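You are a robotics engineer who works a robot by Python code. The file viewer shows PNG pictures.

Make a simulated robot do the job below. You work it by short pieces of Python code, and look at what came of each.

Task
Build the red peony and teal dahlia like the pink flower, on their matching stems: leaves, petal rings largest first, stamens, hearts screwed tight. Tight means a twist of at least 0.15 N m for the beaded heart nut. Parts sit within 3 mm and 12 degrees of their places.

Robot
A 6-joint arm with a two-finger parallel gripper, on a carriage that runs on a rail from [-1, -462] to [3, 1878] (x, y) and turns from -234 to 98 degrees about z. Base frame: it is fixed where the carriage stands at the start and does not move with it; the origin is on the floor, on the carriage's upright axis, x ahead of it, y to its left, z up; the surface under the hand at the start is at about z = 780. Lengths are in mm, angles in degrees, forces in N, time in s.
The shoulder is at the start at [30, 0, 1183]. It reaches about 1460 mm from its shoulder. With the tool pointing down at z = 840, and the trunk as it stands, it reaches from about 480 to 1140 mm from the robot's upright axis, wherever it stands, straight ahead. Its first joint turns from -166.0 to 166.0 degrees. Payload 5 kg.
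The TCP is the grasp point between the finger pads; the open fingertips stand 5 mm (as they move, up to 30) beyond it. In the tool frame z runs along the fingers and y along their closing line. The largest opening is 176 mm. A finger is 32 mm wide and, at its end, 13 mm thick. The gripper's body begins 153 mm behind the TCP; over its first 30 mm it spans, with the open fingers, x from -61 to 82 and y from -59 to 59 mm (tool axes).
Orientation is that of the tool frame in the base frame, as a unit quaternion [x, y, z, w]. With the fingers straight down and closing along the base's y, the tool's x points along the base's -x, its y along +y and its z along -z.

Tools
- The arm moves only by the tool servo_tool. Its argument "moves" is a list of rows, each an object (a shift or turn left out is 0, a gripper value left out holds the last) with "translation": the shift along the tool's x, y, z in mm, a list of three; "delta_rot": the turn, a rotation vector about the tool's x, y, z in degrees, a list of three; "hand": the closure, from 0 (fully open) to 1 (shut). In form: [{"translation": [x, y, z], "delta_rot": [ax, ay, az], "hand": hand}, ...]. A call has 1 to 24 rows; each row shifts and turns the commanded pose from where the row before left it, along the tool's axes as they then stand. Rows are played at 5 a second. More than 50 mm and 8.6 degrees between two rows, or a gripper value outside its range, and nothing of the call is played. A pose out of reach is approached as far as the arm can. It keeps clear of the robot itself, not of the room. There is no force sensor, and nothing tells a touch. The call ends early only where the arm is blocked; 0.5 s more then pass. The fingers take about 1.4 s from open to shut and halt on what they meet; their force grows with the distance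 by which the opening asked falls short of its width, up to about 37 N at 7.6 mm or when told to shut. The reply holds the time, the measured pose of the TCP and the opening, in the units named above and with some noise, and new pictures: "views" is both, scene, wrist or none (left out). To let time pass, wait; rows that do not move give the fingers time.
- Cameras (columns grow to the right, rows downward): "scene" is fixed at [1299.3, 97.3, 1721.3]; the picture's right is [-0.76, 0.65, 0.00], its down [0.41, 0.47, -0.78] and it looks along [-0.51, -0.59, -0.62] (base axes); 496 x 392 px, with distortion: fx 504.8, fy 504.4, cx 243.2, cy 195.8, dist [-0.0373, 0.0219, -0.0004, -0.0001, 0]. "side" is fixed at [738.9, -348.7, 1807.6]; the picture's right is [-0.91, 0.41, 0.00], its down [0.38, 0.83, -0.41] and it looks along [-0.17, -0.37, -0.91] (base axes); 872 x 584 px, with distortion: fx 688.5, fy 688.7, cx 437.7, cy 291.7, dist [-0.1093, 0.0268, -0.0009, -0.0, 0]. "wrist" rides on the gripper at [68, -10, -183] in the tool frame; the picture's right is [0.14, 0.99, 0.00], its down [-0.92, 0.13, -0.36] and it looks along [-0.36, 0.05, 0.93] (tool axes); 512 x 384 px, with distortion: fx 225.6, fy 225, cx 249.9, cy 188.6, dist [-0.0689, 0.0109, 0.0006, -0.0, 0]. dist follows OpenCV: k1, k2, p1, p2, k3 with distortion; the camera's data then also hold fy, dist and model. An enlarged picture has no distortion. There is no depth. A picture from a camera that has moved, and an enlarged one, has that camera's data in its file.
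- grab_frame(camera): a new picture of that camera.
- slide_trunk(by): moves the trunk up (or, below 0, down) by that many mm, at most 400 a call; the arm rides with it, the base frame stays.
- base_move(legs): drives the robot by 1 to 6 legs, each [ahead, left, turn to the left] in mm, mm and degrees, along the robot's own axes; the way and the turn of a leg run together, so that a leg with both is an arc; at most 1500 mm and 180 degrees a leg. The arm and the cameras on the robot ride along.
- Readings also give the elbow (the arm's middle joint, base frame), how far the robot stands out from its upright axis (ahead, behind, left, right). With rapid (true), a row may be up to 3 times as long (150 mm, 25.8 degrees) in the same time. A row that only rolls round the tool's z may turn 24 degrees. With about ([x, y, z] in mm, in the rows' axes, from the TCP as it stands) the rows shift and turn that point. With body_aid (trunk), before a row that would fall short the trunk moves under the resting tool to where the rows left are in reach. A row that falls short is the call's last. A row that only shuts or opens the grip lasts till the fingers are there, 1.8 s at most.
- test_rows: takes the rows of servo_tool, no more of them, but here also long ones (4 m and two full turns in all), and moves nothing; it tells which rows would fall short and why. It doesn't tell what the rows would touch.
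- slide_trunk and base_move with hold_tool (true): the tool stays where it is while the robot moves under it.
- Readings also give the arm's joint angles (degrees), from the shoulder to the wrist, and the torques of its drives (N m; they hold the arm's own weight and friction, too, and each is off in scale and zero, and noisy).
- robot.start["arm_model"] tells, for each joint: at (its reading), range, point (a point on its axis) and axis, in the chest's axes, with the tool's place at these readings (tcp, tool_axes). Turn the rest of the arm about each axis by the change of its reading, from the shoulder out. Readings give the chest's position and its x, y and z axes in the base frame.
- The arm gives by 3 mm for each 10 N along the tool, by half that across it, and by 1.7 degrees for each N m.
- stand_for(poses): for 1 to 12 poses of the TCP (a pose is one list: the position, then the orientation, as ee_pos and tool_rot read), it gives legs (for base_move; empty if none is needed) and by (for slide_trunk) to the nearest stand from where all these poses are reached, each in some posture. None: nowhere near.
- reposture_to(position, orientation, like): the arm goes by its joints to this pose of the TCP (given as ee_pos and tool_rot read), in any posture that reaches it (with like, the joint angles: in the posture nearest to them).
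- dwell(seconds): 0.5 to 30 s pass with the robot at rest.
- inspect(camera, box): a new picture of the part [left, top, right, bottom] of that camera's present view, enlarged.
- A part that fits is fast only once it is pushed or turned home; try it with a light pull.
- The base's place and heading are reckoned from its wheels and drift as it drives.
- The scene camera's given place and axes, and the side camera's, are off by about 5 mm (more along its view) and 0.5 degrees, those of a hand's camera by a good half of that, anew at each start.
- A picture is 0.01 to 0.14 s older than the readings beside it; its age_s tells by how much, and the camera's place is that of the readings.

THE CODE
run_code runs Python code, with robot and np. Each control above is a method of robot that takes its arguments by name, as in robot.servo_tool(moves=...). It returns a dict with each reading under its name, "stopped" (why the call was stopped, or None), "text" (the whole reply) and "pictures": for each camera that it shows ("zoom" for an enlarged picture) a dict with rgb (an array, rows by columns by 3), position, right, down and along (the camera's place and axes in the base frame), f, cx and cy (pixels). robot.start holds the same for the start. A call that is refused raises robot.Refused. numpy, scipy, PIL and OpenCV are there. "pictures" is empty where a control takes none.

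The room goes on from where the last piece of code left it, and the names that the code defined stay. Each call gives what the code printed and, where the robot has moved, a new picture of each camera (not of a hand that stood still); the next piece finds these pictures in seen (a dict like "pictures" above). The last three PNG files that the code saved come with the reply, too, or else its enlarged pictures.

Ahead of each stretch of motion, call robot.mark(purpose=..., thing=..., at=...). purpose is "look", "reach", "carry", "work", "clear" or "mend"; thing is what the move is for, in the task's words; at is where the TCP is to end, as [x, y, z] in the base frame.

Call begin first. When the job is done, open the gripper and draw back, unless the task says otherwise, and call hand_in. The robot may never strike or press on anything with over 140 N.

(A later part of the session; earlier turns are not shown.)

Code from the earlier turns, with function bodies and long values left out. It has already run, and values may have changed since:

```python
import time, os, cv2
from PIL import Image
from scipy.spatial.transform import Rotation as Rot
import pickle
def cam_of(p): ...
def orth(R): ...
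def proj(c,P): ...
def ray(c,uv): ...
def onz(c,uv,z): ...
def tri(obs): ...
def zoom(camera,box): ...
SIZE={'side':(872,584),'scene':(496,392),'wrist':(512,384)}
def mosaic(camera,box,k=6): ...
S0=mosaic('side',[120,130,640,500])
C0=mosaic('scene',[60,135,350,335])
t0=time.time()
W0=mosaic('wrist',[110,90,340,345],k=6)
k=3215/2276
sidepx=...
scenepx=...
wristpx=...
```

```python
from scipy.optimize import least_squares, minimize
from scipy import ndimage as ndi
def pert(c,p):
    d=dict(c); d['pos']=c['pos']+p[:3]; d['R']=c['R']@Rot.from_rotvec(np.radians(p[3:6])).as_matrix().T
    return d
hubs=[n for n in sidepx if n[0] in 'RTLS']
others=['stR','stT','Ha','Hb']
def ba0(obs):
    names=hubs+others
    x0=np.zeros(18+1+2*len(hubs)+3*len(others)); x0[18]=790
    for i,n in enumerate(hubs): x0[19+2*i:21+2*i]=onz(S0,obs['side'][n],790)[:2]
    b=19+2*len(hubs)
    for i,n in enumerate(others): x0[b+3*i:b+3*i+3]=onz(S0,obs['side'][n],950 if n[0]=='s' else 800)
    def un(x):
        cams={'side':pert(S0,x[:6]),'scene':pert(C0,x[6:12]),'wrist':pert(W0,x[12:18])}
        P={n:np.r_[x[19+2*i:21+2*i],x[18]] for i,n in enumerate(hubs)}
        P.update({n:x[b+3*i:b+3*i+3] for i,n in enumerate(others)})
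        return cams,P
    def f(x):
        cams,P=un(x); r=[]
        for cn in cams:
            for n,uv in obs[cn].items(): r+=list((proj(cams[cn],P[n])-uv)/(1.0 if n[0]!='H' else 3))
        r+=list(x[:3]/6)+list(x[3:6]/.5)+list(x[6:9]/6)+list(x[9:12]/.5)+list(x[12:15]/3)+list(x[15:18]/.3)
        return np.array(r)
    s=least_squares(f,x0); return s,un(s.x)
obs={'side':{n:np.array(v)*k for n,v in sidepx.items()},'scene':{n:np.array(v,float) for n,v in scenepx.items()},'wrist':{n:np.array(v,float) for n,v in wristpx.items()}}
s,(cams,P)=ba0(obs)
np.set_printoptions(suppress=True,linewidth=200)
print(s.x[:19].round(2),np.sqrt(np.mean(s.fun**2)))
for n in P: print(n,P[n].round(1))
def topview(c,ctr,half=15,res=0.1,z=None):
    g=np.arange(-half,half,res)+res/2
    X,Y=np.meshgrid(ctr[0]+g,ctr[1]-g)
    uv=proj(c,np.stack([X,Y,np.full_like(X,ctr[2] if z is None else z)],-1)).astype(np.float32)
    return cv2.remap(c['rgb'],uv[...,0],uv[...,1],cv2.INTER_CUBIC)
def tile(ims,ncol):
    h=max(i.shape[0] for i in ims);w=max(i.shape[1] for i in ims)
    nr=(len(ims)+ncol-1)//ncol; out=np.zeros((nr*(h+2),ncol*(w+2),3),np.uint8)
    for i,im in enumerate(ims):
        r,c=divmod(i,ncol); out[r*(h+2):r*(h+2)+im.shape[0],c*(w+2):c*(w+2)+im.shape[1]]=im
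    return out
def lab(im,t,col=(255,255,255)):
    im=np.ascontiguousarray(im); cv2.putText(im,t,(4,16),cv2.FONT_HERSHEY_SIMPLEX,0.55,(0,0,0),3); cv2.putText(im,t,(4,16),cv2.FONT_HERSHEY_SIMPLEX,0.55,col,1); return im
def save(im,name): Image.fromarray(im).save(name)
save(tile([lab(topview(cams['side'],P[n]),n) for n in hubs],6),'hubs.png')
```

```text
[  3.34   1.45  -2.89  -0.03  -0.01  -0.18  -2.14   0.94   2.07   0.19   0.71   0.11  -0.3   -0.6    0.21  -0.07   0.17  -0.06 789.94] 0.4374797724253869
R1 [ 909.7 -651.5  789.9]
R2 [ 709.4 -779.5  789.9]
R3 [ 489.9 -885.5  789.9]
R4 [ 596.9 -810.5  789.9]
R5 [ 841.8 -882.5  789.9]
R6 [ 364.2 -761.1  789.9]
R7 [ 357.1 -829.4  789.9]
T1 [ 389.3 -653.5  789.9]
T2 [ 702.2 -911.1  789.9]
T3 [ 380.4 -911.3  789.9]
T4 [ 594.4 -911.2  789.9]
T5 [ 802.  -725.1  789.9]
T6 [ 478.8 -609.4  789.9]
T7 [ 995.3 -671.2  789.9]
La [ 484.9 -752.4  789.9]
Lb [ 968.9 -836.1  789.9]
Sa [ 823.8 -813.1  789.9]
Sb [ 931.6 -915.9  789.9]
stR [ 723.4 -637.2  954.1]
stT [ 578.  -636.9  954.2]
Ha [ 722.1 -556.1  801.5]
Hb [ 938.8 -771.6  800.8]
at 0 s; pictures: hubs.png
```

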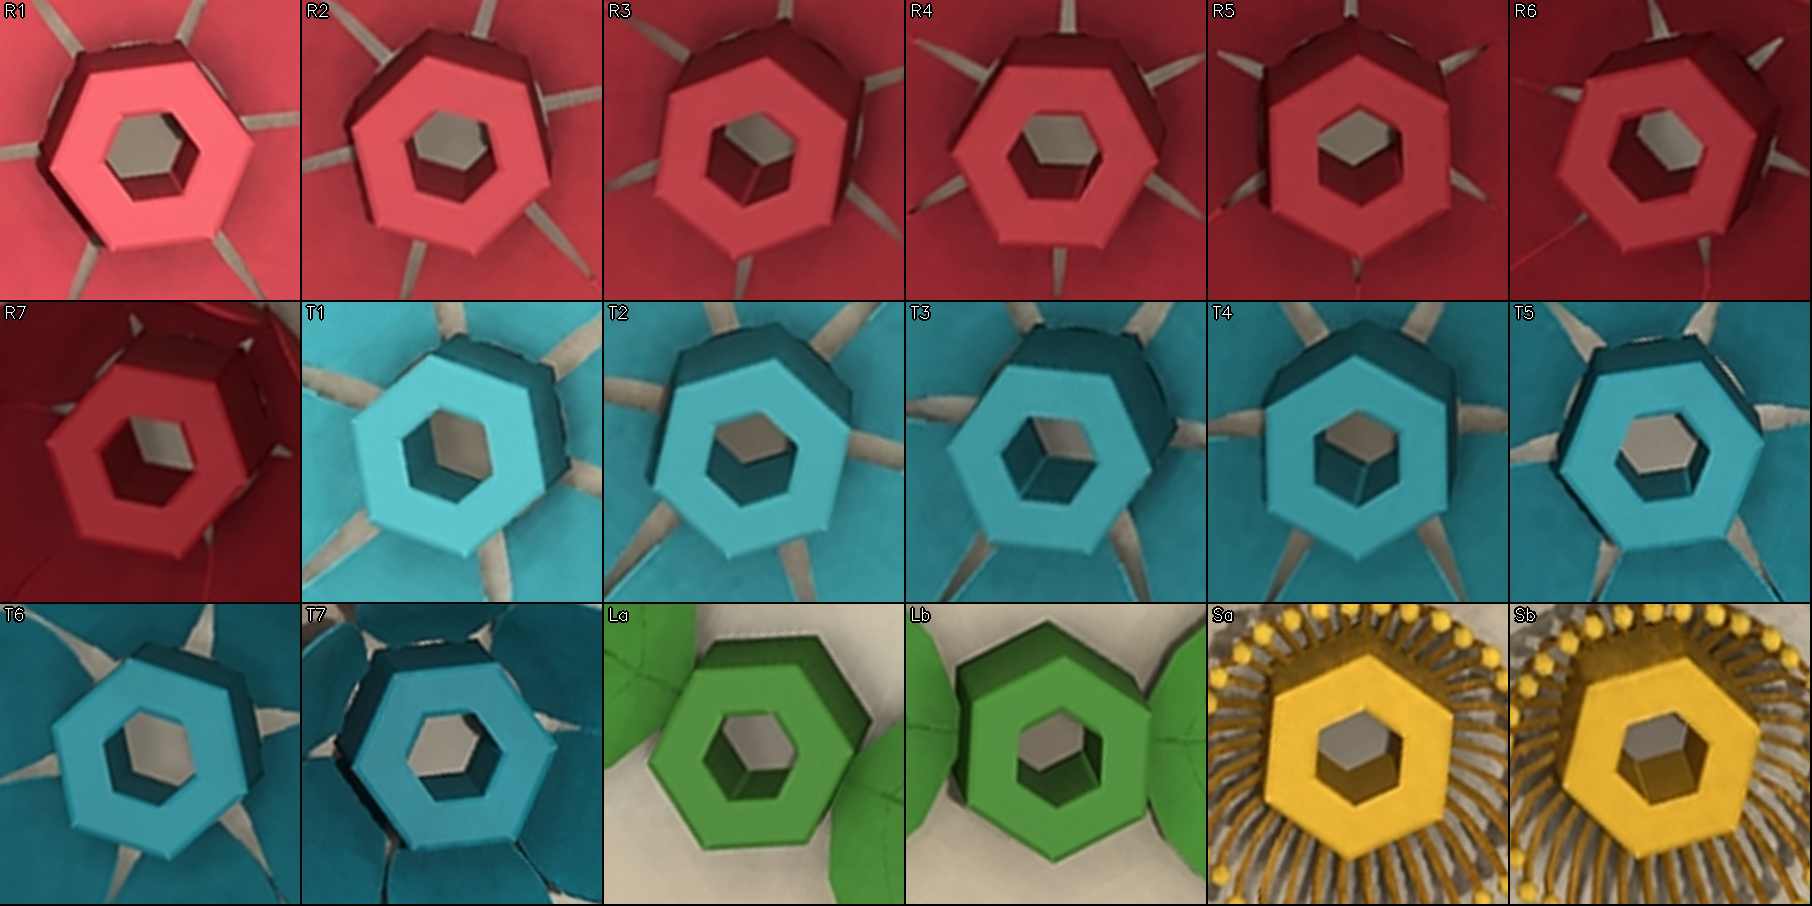

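```python
def hexpts(af,yaw,n=7,frac=0.7):
    # edge samples (2D) and outward normals; yaw = direction of a flat's normal (deg)
    a=np.radians(yaw+60*np.arange(6)); N=np.stack([np.cos(a),np.sin(a)],-1); T=np.stack([-np.sin(a),np.cos(a)],-1)
    t=np.linspace(-1,1,n)*frac*af/2/np.sqrt(3)
    pts=N[:,None]*af/2+T[:,None]*t[None,:,None]
    return pts.reshape(-1,2),np.repeat(N,n,0)
def samp(img,uv):
    sh=uv.shape[:-1]; uv=uv.reshape(-1,2)
    return np.stack([ndi.map_coordinates(img[...,i],[uv[:,1],uv[:,0]],order=1,mode='nearest') for i in range(img.shape[2])],-1).reshape(sh+(img.shape[2],))
def subcam(c,P,rad):
    uv=proj(c,P); d=np.linalg.norm(P-c['pos']); r=int(rad*c['f']/d*1.4)+8
    x0=max(0,int(uv[0])-r);y0=max(0,int(uv[1])-r)
    e=dict(c); e['rgb']=c['rgb'][y0:int(uv[1])+r,x0:int(uv[0])+r]; e['cx']=c['cx']-x0;e['cy']=c['cy']-y0
    return e
def fit_hex(c,P0,yaw0=None,afs=(17.7,8.6),search=2.0,free=False,Rm=np.eye(3),wts=(1,1.5),yr=30):
    c=subcam(c,np.asarray(P0,float),22); px=np.linalg.norm(P0-c['pos'])/c['f']
    img=ndi.gaussian_filter(np.log(c['rgb'].astype(np.float32)+12),(0.7,0.7,0))
    def score(x,d):
        s=0
        for j,af in enumerate(afs if not free else x[3:]):
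            p,N=hexpts(af,x[2]); p=p+x[:2]
            q=np.stack([p+N*d,p-N*d]); q=np.concatenate([q,np.zeros(q.shape[:-1]+(1,))],-1)@Rm.T+P0
            v=samp(img,proj(c,q)); g=np.linalg.norm(v[0]-v[1],axis=-1)
            s+=wts[j]*np.mean(np.sqrt(g+0.003))
        return -s
    best=[]
    yaws=np.arange(-30,30,5) if yaw0 is None else yaw0+np.arange(-min(yr,10),min(yr,10)+1,5)
    g=np.arange(-search,search+.01,0.5)
    for y in yaws:
        for dx in g:
            for dy in g:
                x=np.r_[dx,dy,y,afs] if free else np.array([dx,dy,y]); best.append((score(x,max(0.5,1.2*px)),x))
    best.sort(key=lambda t:t[0]); x=best[0][1].astype(float)
    for d in (max(0.35,px),max(0.15,0.7*px)):
        st=np.r_[0.3,0.3,2,[0.3]*(len(x)-3)]
        r=minimize(score,x,args=(d,),method='Nelder-Mead',options=dict(initial_simplex=np.vstack([x,x+np.diag(st)]),xatol=0.005,fatol=1e-6)); x=r.x
    return P0+Rm@np.r_[x[:2],0],x[2],x[3:],-r.fun
def drawhex(im,ctr,Pc,yaw,af,half=15,res=0.1,col=(255,255,0)):
    a=np.radians(yaw+30+60*np.arange(6)); p=Pc[:2]+af/np.sqrt(3)*np.stack([np.cos(a),np.sin(a)],-1)
    q=np.stack([(p[:,0]-ctr[0]+half)/res-.5,(half-(p[:,1]-ctr[1]))/res-.5],-1)
    im=np.ascontiguousarray(im); cv2.polylines(im,[np.round(q*16).astype(np.int32)],True,col,1,cv2.LINE_AA,4); return im
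t0=time.time();HF={}
ims=[]
for n in hubs:
    Pc,yaw,af,sc=fit_hex(cams['side'],P[n],free=True,search=1.0)
    HF['side',n]=(Pc,yaw); print(n,Pc.round(2),round(yaw,1),af.round(2),round(sc,2))
    im=topview(cams['side'],P[n]); im=drawhex(im,P[n],Pc,yaw,af[0]); im=drawhex(im,P[n],Pc,yaw,af[1]); ims.append(lab(im,n))
save(tile(ims,6),'hubs.png');print(time.time()-t0)
```

```text
R1 [ 909.95 -652.23  789.94] -22.6 [17.92  8.39] 2.14
R2 [ 709.29 -780.13  789.94] 13.6 [17.97  8.47] 1.96
R3 [ 489.58 -886.4   789.94] -9.7 [17.89  8.41] 1.86
R4 [ 596.81 -811.22  789.94] -32.3 [17.97  8.44] 1.91
R5 [ 842.08 -883.26  789.94] 2.1 [17.88  8.44] 1.96
R6 [ 363.87 -761.72  789.94] -17.3 [17.82  8.52] 1.91
R7 [ 356.8  -830.35  789.94] 18.6 [17.84  8.54] 1.9
T1 [ 388.87 -653.93  789.94] 10.1 [17.89  8.45] 1.85
T2 [ 701.95 -911.79  789.94] -12.9 [17.95  8.45] 1.94
T3 [ 379.75 -912.03  789.94] 23.5 [17.87  8.43] 1.91
T4 [ 594.28 -911.82  789.94] 0.4 [17.96  8.47] 2.01
T5 [ 802.24 -725.61  789.94] -22.0 [17.95  8.44] 2.16
T6 [ 478.72 -609.87  789.94] 12.6 [17.95  8.45] 1.91
T7 [ 995.56 -671.5   789.94] -23.2 [17.95  8.42] 2.25
La [ 484.49 -752.83  789.94] -26.6 [17.97  8.38] 1.88
Lb [ 969.24 -836.75  789.94] -2.8 [17.99  8.38] 1.94
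Sa [ 823.88 -813.47  789.94] -5.5 [18.    8.44] 2.22
Sb [ 931.86 -916.31  789.94] -14.3 [18.02  8.46] 2.27
10.772824764251709
at 0 s; pictures: hubs.png
```

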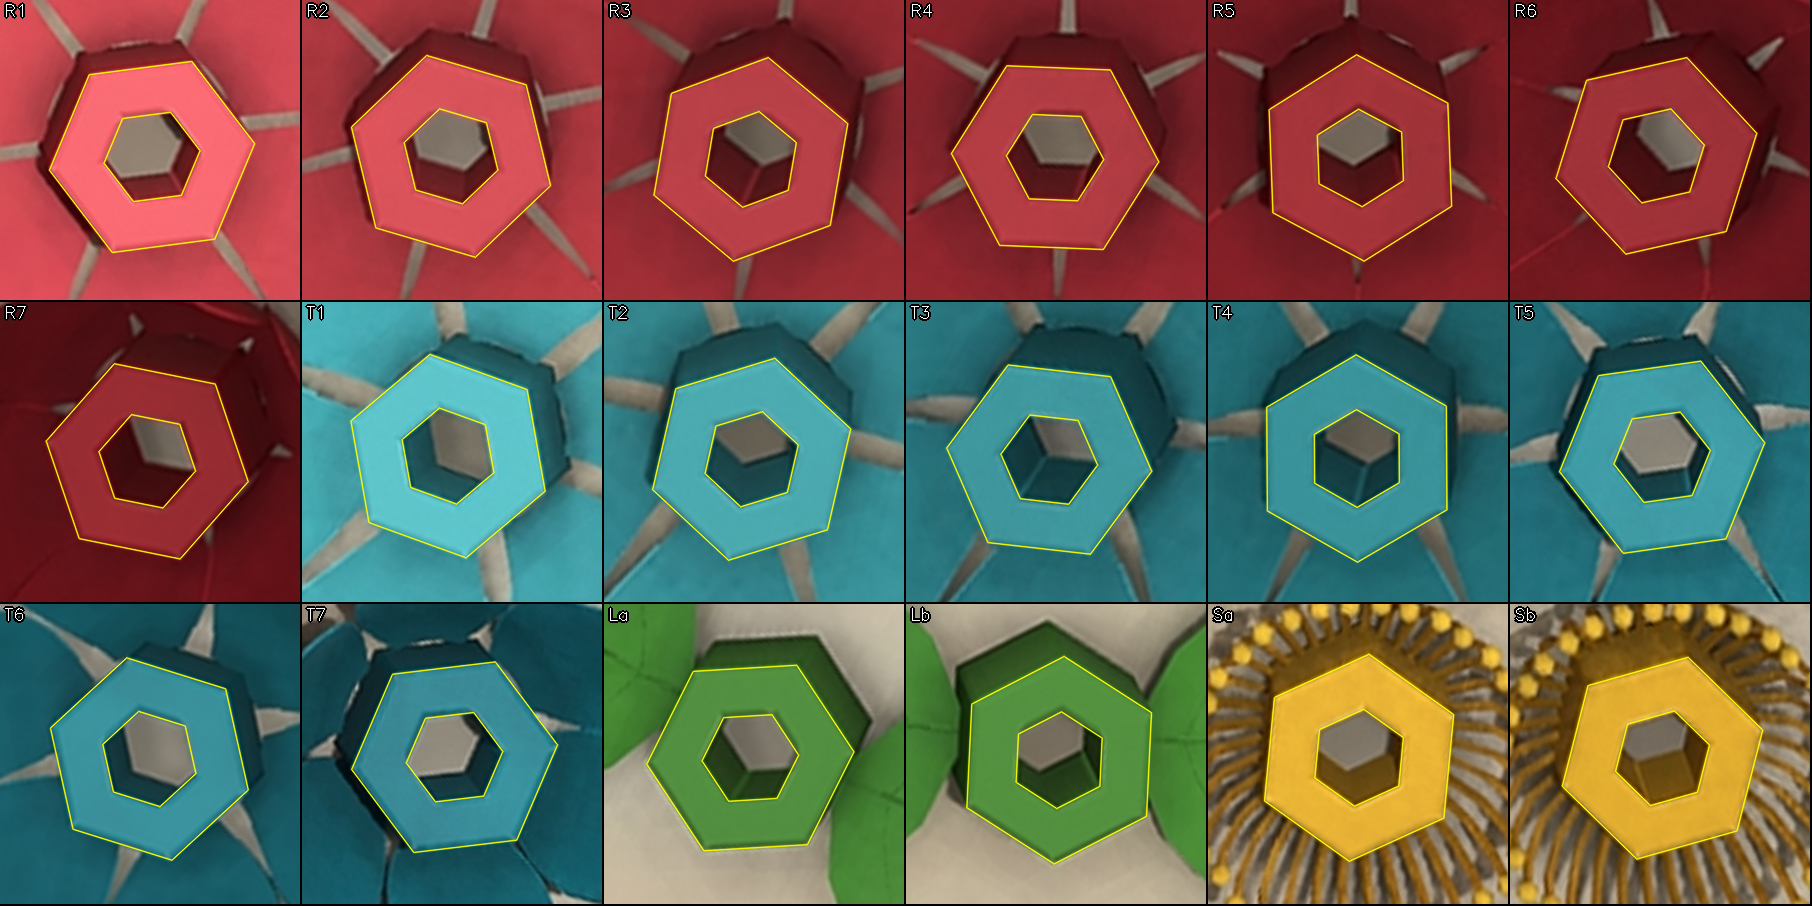

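```python
AF=(17.95,8.45)
ims=[]
for cn in ('scene','wrist'):
    for n in hubs:
        if n not in obs[cn]: continue
        Pc,yaw,af,sc=fit_hex(cams[cn],P[n],yaw0=HF['side',n][1],afs=AF,search=1.5,yr=0)
        HF[cn,n]=(Pc,yaw); print(cn,n,(Pc-HF['side',n][0]).round(2),round(yaw-HF['side',n][1],1),round(sc,2))
        im=topview(cams[cn],P[n],res=0.15); im=drawhex(im,P[n],Pc,yaw,AF[0],res=.15); im=drawhex(im,P[n],Pc,yaw,AF[1],res=.15); ims.append(lab(im,n))
save(tile(ims,9),'hubs.png')
for (cn,n),(Pc,yaw) in HF.items(): obs[cn][n]=proj(cams[cn],Pc)
```

```text
scene R1 [-0.12  0.19  0.  ] 0.1 2.0
scene R2 [0.01 0.36 0.  ] 1.9 2.01
scene R3 [0.27 0.72 0.  ] 0.3 1.84
scene R4 [0.04 0.53 0.  ] 1.2 1.82
scene R5 [0.03 0.71 0.  ] -2.2 1.91
scene R6 [0.37 0.55 0.  ] -2.0 1.93
scene R7 [0.46 0.77 0.  ] -1.2 1.98
scene T1 [0.45 0.42 0.  ] -0.4 1.97
scene T2 [0.05 0.7  0.  ] 0.6 2.03
scene T3 [0.44 0.91 0.  ] 1.7 2.04
scene T4 [0.12 0.67 0.  ] 1.8 2.06
scene T5 [-0.02  0.37  0.  ] -0.0 2.15
scene T6 [0.32 0.31 0.  ] 0.6 2.1
scene T7 [-0.09  0.06  0.  ] -0.2 2.19
scene La [0.27 0.48 0.  ] 2.2 2.04
scene Lb [0.01 0.53 0.  ] 0.3 2.16
scene Sa [0.05 0.65 0.  ] -1.3 2.27
scene Sb [-0.06  0.7   0.  ] 0.8 2.25
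wrist R1 [-0.09  0.44  0.  ] -0.1 2.17
wrist R2 [0.25 0.45 0.  ] 0.6 2.22
wrist R3 [0.68 0.71 0.  ] 1.0 1.94
wrist R4 [0.18 0.54 0.  ] 0.6 2.06
wrist R5 [0.06 0.66 0.  ] -0.7 2.05
wrist R6 [0.78 0.42 0.  ] 0.4 1.78
wrist R7 [0.82 0.54 0.  ] 0.7 1.89
wrist T1 [0.63 0.35 0.  ] -0.5 1.98
wrist T2 [0.23 0.73 0.  ] -0.4 2.13
wrist T3 [0.91 0.65 0.  ] -0.2 2.01
wrist T4 [0.39 0.6  0.  ] 0.0 2.14
wrist T5 [0.13 0.51 0.  ] 1.5 2.3
wrist T6 [0.51 0.4  0.  ] -1.5 2.14
wrist La [0.57 0.73 0.  ] -0.9 1.77
wrist Sa [0.09 0.57 0.  ] 0.0 2.31
at 0 s; pictures: hubs.png
```

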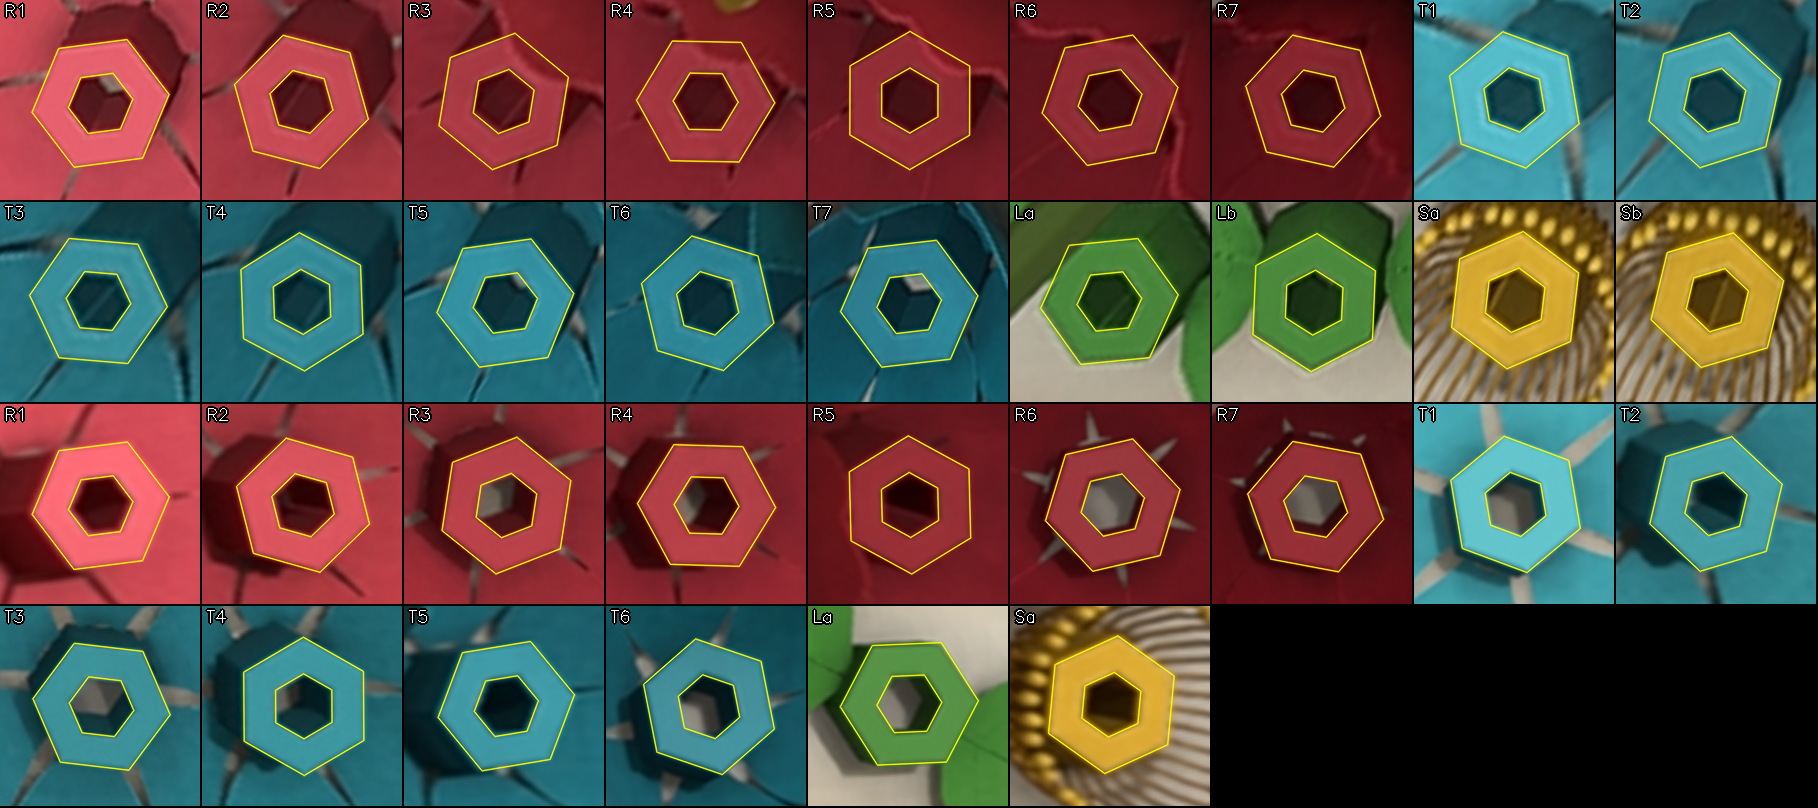

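```python
s,(cams,P)=ba0(obs)
print(s.x[:19].round(2),np.sqrt(np.mean(s.fun**2)))
for n in P: print(n,P[n].round(2))
def mask_of(c,col):
    im=c['rgb'].astype(np.float32); r,g,b=im[...,0],im[...,1],im[...,2]
    if col=='R': m=(r>1.7*g)&(r>1.4*b)&(r>30)
    elif col=='T': m=(b>1.35*r)&(g>1.25*r)&(b>25)
    elif col=='L': m=(g>1.3*r)&(g>1.4*b)
    elif col=='S': m=(r>1.9*b)&(g>1.5*b)&(r>60)
    return cv2.dilate(m.astype(np.uint8),np.ones((2,2),np.uint8))
MS={(cn,col):mask_of(cams[cn],col) for cn in cams for col in 'RTLS'}
def hull(n,cn_list=('side','scene','wrist')):
    rr=np.arange(0,85,0.5);zz=np.arange(-12,50,0.5);aa=np.radians(np.arange(0,60,2))
    Rr,Zz,Aa=np.meshgrid(rr,zz,aa,indexing='ij'); cnt=np.zeros(Rr.shape);tot=0
    for cn in cn_list:
        if n not in obs[cn] or (cn=='wrist' and n in('R1','R3')): continue
        for j in range(6):
            a=Aa+j*np.pi/3+np.radians(HF['side',n][1])
            uv=np.round(proj(cams[cn],P[n]+np.stack([Rr*np.cos(a),Rr*np.sin(a),Zz],-1))).astype(int)
            m=MS[cn,n[0]]; cnt+=m[np.clip(uv[...,1],0,m.shape[0]-1),np.clip(uv[...,0],0,m.shape[1]-1)];tot+=1
    return rr,zz,aa,cnt>=tot-0
ims=[];HULL={}
for n in [f'{c}{i}' for c in 'RT' for i in range(1,8)]:
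    rr,zz,aa,h=hull(n); HULL[n]=h
    a=h.mean(2); i,j=np.nonzero(a>0); im_=i.max(); 
    ii,jj,kk=np.nonzero(h[im_-1:im_+1])
    print(n,'Rmax',rr[im_],'z at Rmax (rel hub top)',zz[jj].mean().round(1),'ang',np.degrees(np.angle(np.mean(np.exp(6j*aa[kk]))))/6)
    img=np.zeros(a.shape+(3,),np.uint8); img[a>0]=(120,120,120); img[a>0.5]=(200,200,200); img[a>0.99]=(255,255,255)
    img=cv2.resize(np.ascontiguousarray(img.transpose(1,0,2)[::-1]),None,fx=2.5,fy=2.5,interpolation=cv2.INTER_NEAREST)
    for x in range(0,85,10): cv2.line(img,(x*5,0),(x*5,400),(0,0,255),1)
    for z_ in range(-10,50,10): cv2.line(img,(0,int((50-z_)*5)),(500,int((50-z_)*5)),(255,0,0) if z_==0 else (0,0,255),1)
    ims.append(lab(img,n))
save(tile(ims,4),'hull.png')
```

```text
[  1.8    0.1   -2.66   0.03  -0.15  -0.16  -1.88   1.4    2.89   0.17   0.67   0.13   0.02  -0.38  -0.06  -0.13   0.1   -0.09 790.29] 0.19231403573847283
R1 [ 910.87 -652.35  790.29]
R2 [ 710.33 -780.1   790.29]
R3 [ 490.97 -886.    790.29]
R4 [ 597.9  -811.06  790.29]
R5 [ 843.11 -883.17  790.29]
R6 [ 365.41 -761.51  790.29]
R7 [ 358.39 -829.98  790.29]
T1 [ 390.29 -653.92  790.29]
T2 [ 703.04 -911.56  790.29]
T3 [ 381.37 -911.52  790.29]
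T4 [ 595.47 -911.55  790.29]
T5 [ 803.21 -725.63  790.29]
T6 [ 479.95 -609.93  790.29]
T7 [ 996.55 -671.68  790.29]
La [ 485.8  -752.59  790.29]
Lb [ 970.25 -836.79  790.29]
Sa [ 824.89 -813.42  790.29]
Sb [ 932.86 -916.26  790.29]
stR [ 724.04 -637.58  954.21]
stT [ 578.68 -637.21  954.33]
Ha [ 722.95 -556.41  801.57]
Hb [ 939.82 -771.69  801.25]
R1 Rmax 63.5 z at Rmax (rel hub top) 24.5 ang 1.136262476478972
R2 Rmax 57.5 z at Rmax (rel hub top) 30.8 ang -29.093006205388452
R3 Rmax 52.0 z at Rmax (rel hub top) 31.4 ang 0.12029741914175011
R4 Rmax 45.0 z at Rmax (rel hub top) 29.7 ang -28.92248316846202
R5 Rmax 37.5 z at Rmax (rel hub top) 23.4 ang 2.86178174367276
R6 Rmax 30.5 z at Rmax (rel hub top) 17.6 ang -28.864164762812347
R7 Rmax 23.5 z at Rmax (rel hub top) 10.7 ang 2.249737438071499
T1 Rmax 55.5 z at Rmax (rel hub top) 6.9 ang 0.13332323720921305
T2 Rmax 51.5 z at Rmax (rel hub top) 12.9 ang 30.0
T3 Rmax 46.5 z at Rmax (rel hub top) 16.5 ang 1.0641730984863769
T4 Rmax 41.5 z at Rmax (rel hub top) 18.2 ang -29.0
T5 Rmax 35.5 z at Rmax (rel hub top) 17.9 ang 0.5187135728960451
T6 Rmax 28.5 z at Rmax (rel hub top) 13.3 ang -29.403906311445223
T7 Rmax 23.0 z at Rmax (rel hub top) 11.2 ang -4.183014771919042
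at 0 s; pictures: hull.png
```

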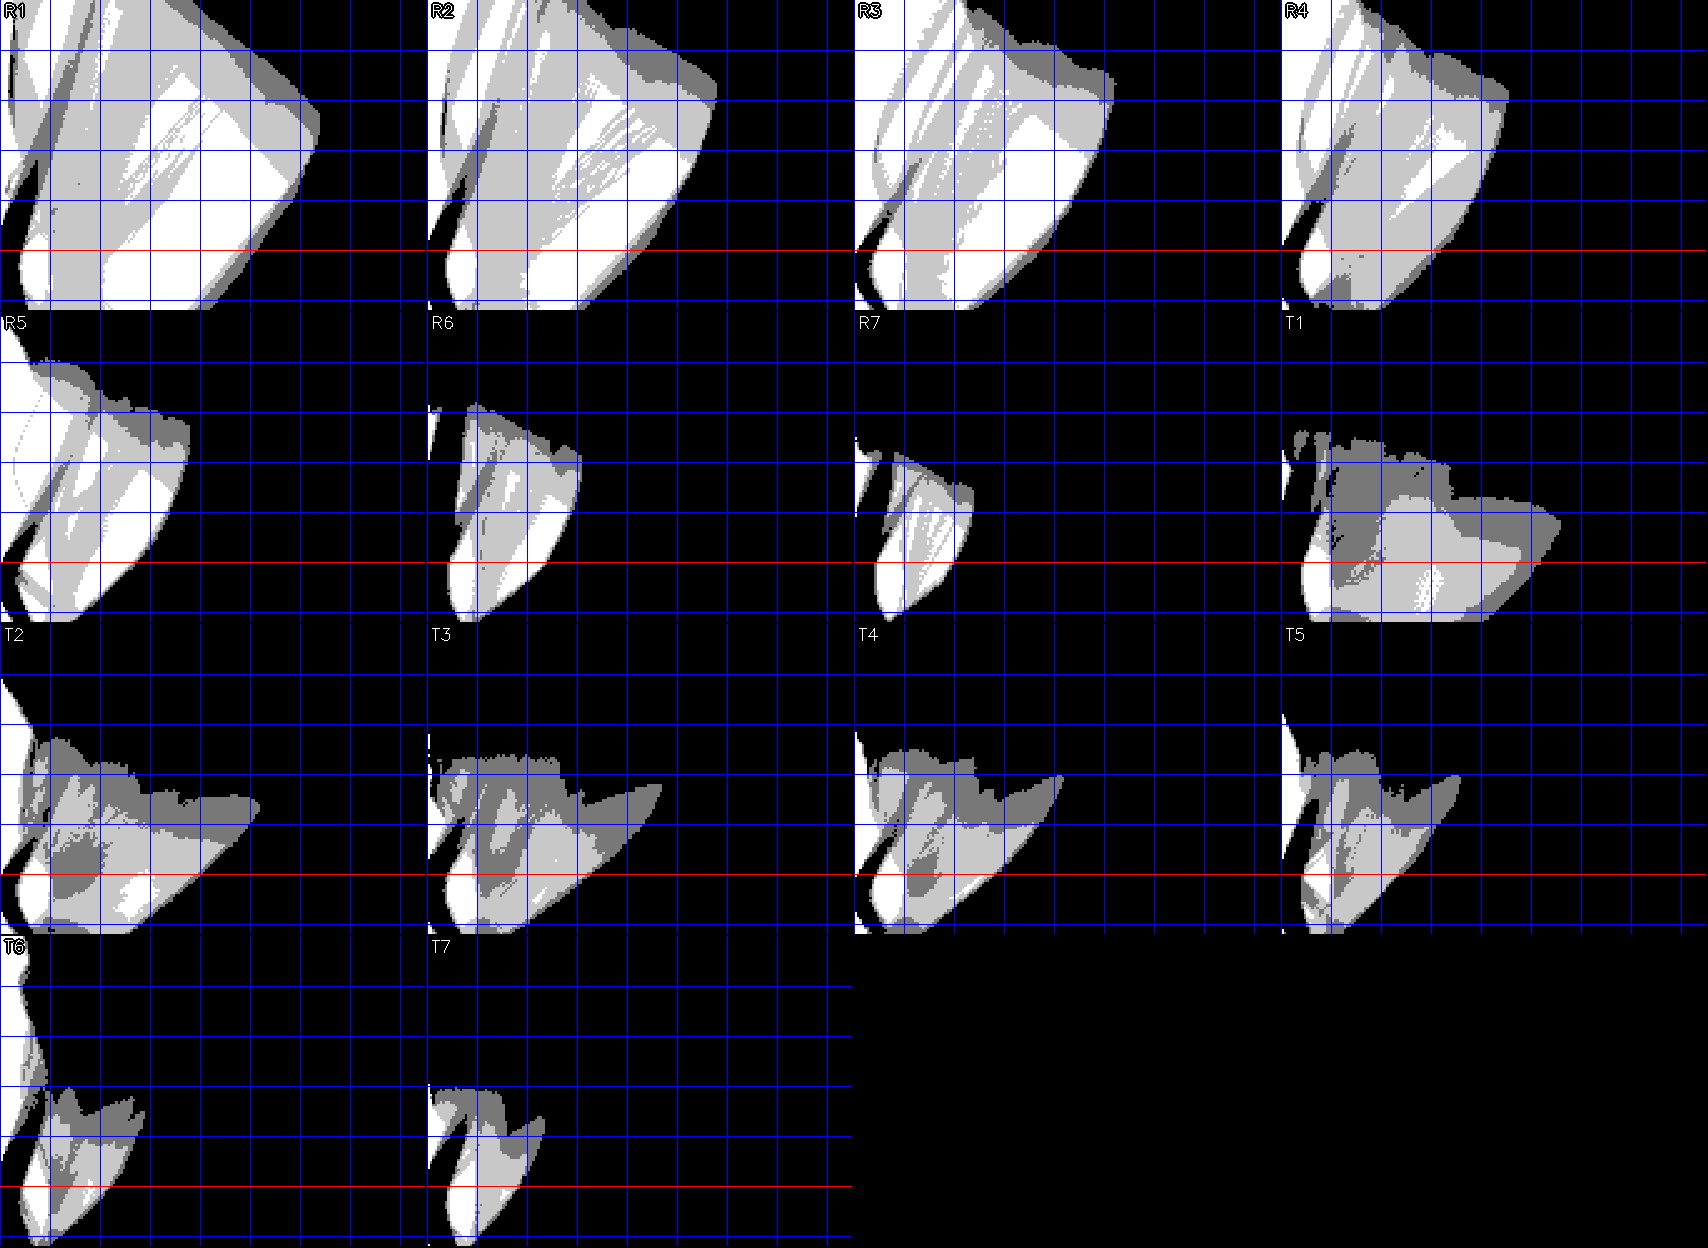

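```python
def sideview(c,base,z0,z1,half=18,res=0.1):
    d=c['pos']-base; d[2]=0; d/=np.linalg.norm(d); u=np.array([-d[1],d[0],0])
    a=np.arange(-half,half,res)+res/2; zz=np.arange(z1,z0,-res)-res/2
    A,Z=np.meshgrid(a,zz); Q=np.array([base[0],base[1],0])+A[...,None]*u+Z[...,None]*np.array([0,0,1.])
    uv=proj(c,Q).astype(np.float32); im=cv2.remap(c['rgb'],uv[...,0],uv[...,1],cv2.INTER_CUBIC)
    for z_ in range(int(np.ceil(z0/5)*5),int(z1),5):
        y=int((z1-z_)/res); cv2.line(im,(0,y),(14,y),(255,255,255),1); cv2.putText(im,str(z_),(16,y+4),cv2.FONT_HERSHEY_SIMPLEX,0.4,(255,255,255),1)
    return im
ims=[sideview(cams[cn],P[n].copy(),840,965,res=0.125) for n in('stR','stT') for cn in('scene','side','wrist')]
save(tile(ims,6),'stems.png')
```

```text
at 0 s; pictures: stems.png
```

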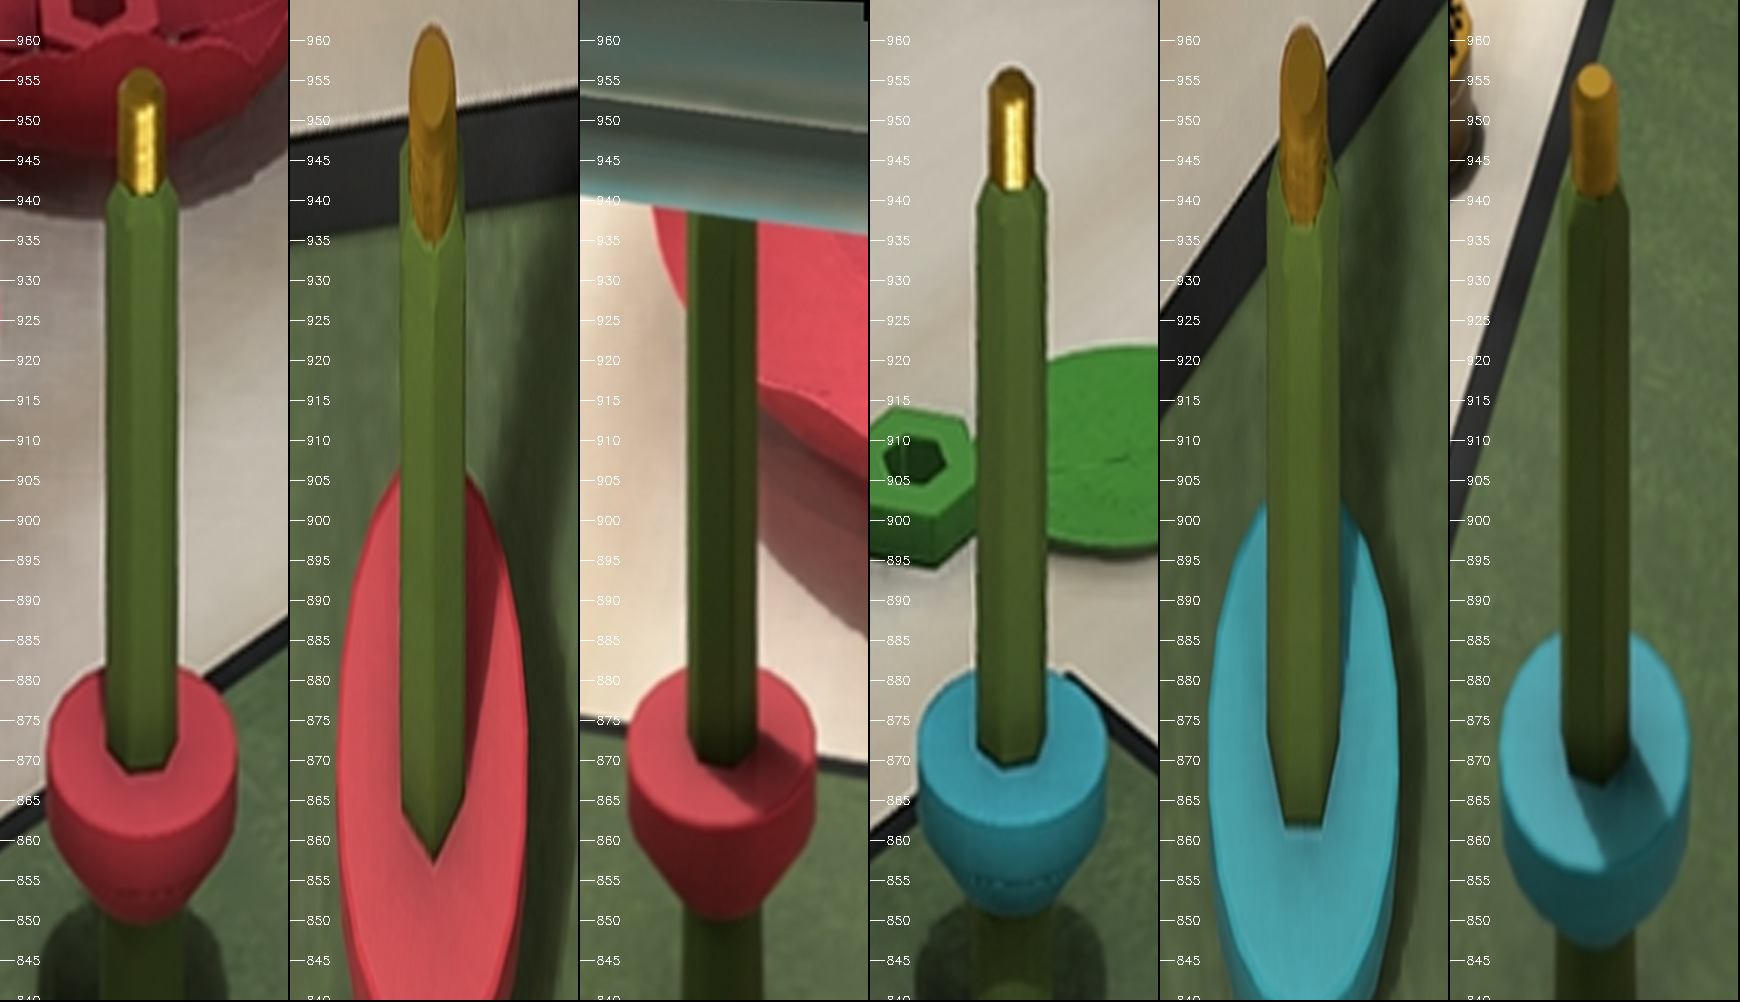

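```python
ims=[]
for n in('stR','stT'):
    for cn in('side','scene','wrist'):
        ctr=np.r_[P[n][:2],872.]
        im=topview(cams[cn],ctr,half=14,res=0.05)
        im=drawhex(im,ctr,ctr,-3 if n=='stR' else 0,8.0,half=14,res=0.05) if False else im
        cv2.drawMarker(im,(280,280),(255,255,255),cv2.MARKER_CROSS,12,1)
        ims.append(lab(im,n+cn))
save(tile(ims,3),'stems.png')
def wcam(cn,c):  # apply calibration to a fresh zoom of a fixed camera
    e=dict(c); e['pos']=cams[cn]['pos']; e['R']=cams[cn]['R']; return e
zs=wcam('side',zoom('side',[0,280,145,420])); zc=wcam('scene',zoom('scene',[0,210,90,300]))
A,res=tri([(zs,(461,242)),(zc,(290,151))]); print('model leaf tip',A.round(1),res)
B=onz(zc,(48,263),A[2]); print(B.round(1), np.degrees(np.arctan2(*(B-A)[[1,0]])), np.linalg.norm(B-A))
for nm,uv in dict(tabFL=(2198,937),tabBL=(1668,58),tabBR=(53,683),tabF=(800,1540)).items(): print(nm,onz(cams['side'],np.array(uv)*k,782.3).round(1))
for nm,uv in dict(skirt_bottom1=(2000,597),skirt_bottom2=(2160,530)).items(): print(nm,onz(cams['side'],np.array(uv)*k,0).round(1))
for nm,uv in dict(La1=(1393,648),La2=(1745,660),Lb1=(98,1028),Lb2=(464,901)).items(): print(nm,onz(cams['side'],np.array(uv)*k,785).round(1))
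print(tri([(cams['side'],np.array((1393,648))*k),(cams['scene'],(1079,414)),(cams['wrist'],(644,746))]))
for nm,a,b in [('box top',(1002,1314),(946,785)),('box bot',(1017,1342),(949,857)),('box top2',(913,1096),(825,675)),('box top3',(1665,1020),(1378,524))]:
    print(nm,tri([(cams['side'],np.array(a)*k),(cams['scene'],b)]))
```

```text
model leaf tip [1062.7 -863.6  873.6] [np.float64(0.44281225538548724), np.float64(0.44281225538575786)]
[1197.5 -864.   873.6] -0.18966227166698105 134.7930978717502
tabFL [ 324.  -553.1  782.3]
tabBL [ 325.  -986.4  782.3]
tabBR [1019.6 -984.8  782.3]
tabF [ 867.4 -563.7  782.3]
skirt_bottom1 [   1.5 -978.8    0. ]
skirt_bottom2 [-124.6 -977.8    0. ]
La1 [ 546.  -782.8  785. ]
La2 [ 425.2 -721.9  785. ]
Lb1 [1038.  -840.3  785. ]
Lb2 [ 902.1 -832.1  785. ]
(array([ 546.01648876, -783.09188464,  784.97672344]), [np.float64(0.2540530493082498), np.float64(0.050596380031311464), np.float64(0.29853212624375236)])
box top (array([ 775.37836915, -595.93075862,  825.62595387]), [np.float64(0.08072586413580506), np.float64(0.08072586413583605)])
box bot (array([ 775.63838011, -595.18751312,  783.63747085]), [np.float64(0.008534000322360662), np.float64(0.008534000322423433)])
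box top2 (array([ 775.61223975, -678.66386667,  826.76525258]), [np.float64(0.05890194805493147), np.float64(0.058901948054874434)])
box top3 (array([ 527.96137208, -595.24115154,  828.66341744]), [np.float64(0.7517206085663808), np.float64(0.7517206085663783)])
at 0 s; pictures: stems.png
```

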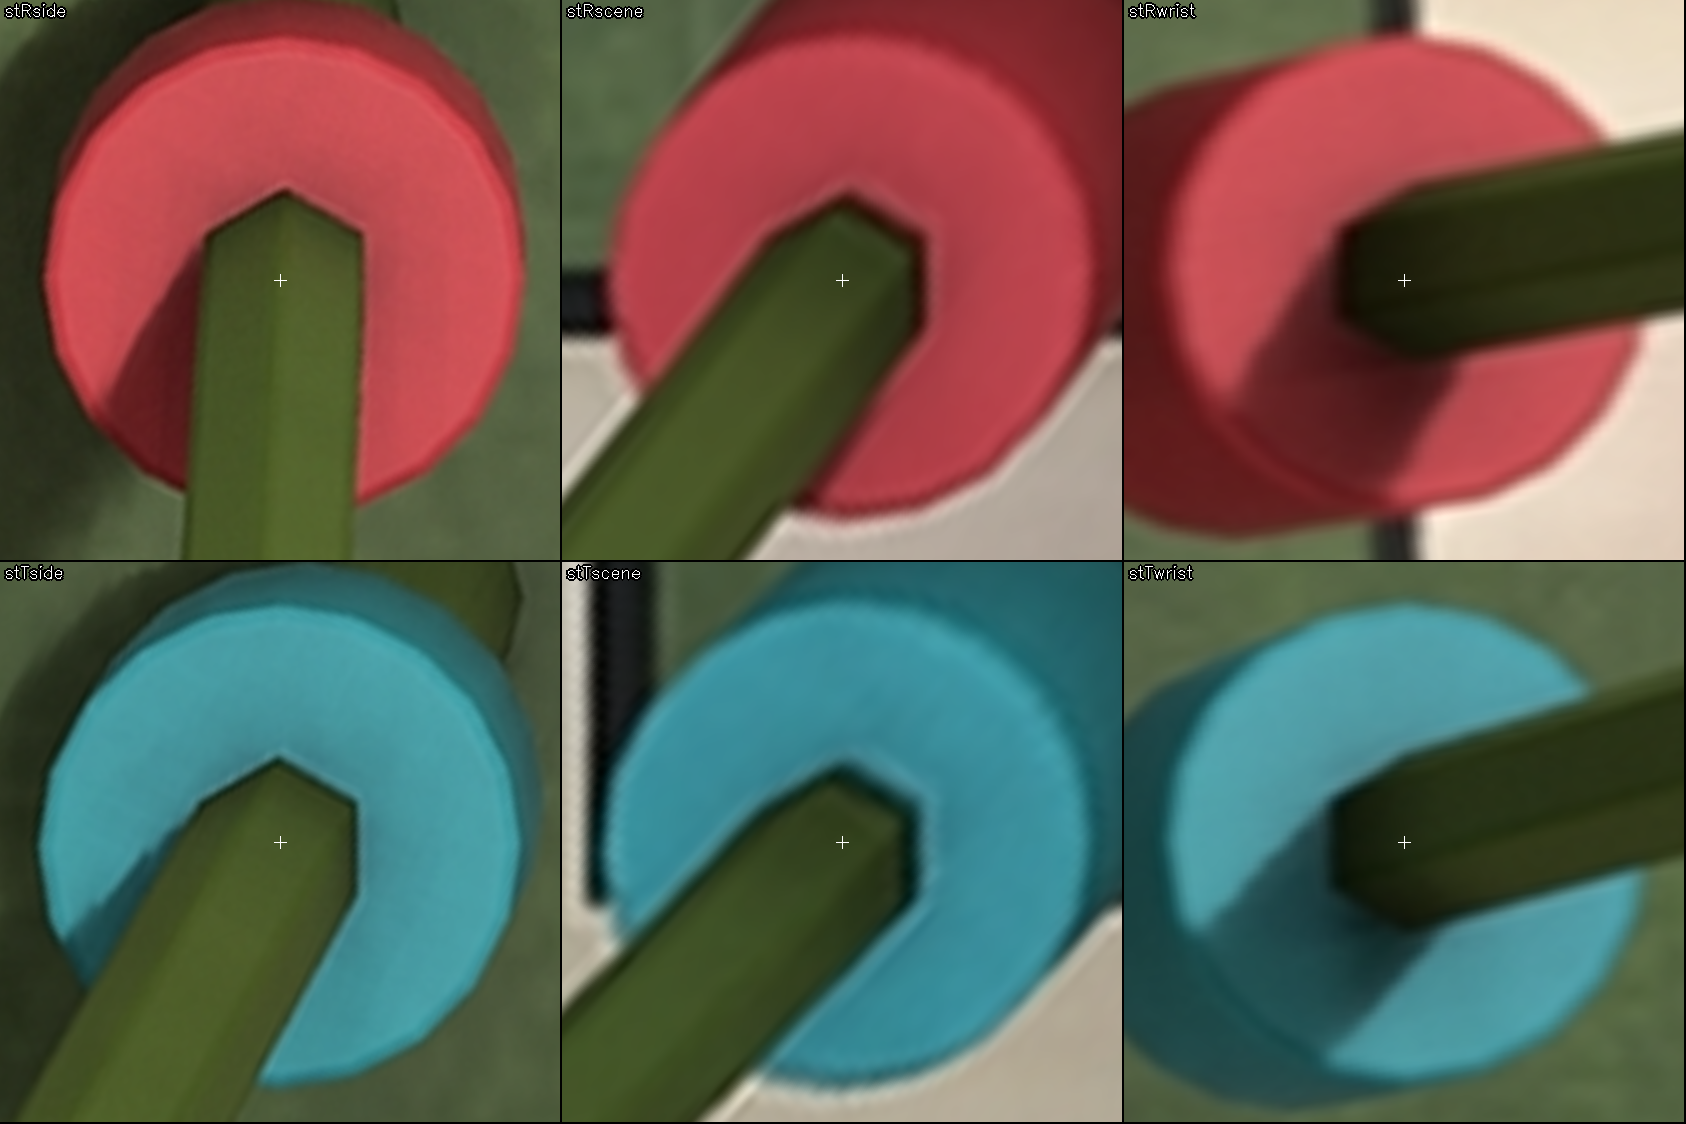

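```python
zs1=wcam('side',zoom('side',[515,60,660,157])); zs2=wcam('side',zoom('side',[560,165,705,262])); zc1=wcam('scene',zoom('scene',[262,55,355,135]))
save(tile([zs1['rgb'],zs2['rgb']],2),'f1.png'); save(cv2.resize(zc1['rgb'],None,fx=2,fy=2,interpolation=cv2.INTER_CUBIC),'f2.png')
zw1=zoom('wrist',[0,130,180,265]); zw2=zoom('wrist',[330,170,510,305]); save(cv2.resize(tile([zw1['rgb'],zw2['rgb']],2),None,fx=1.6,fy=1.6),'f3.png')
```

```text
at 0 s; pictures: f1.png, f2.png, f3.png
```

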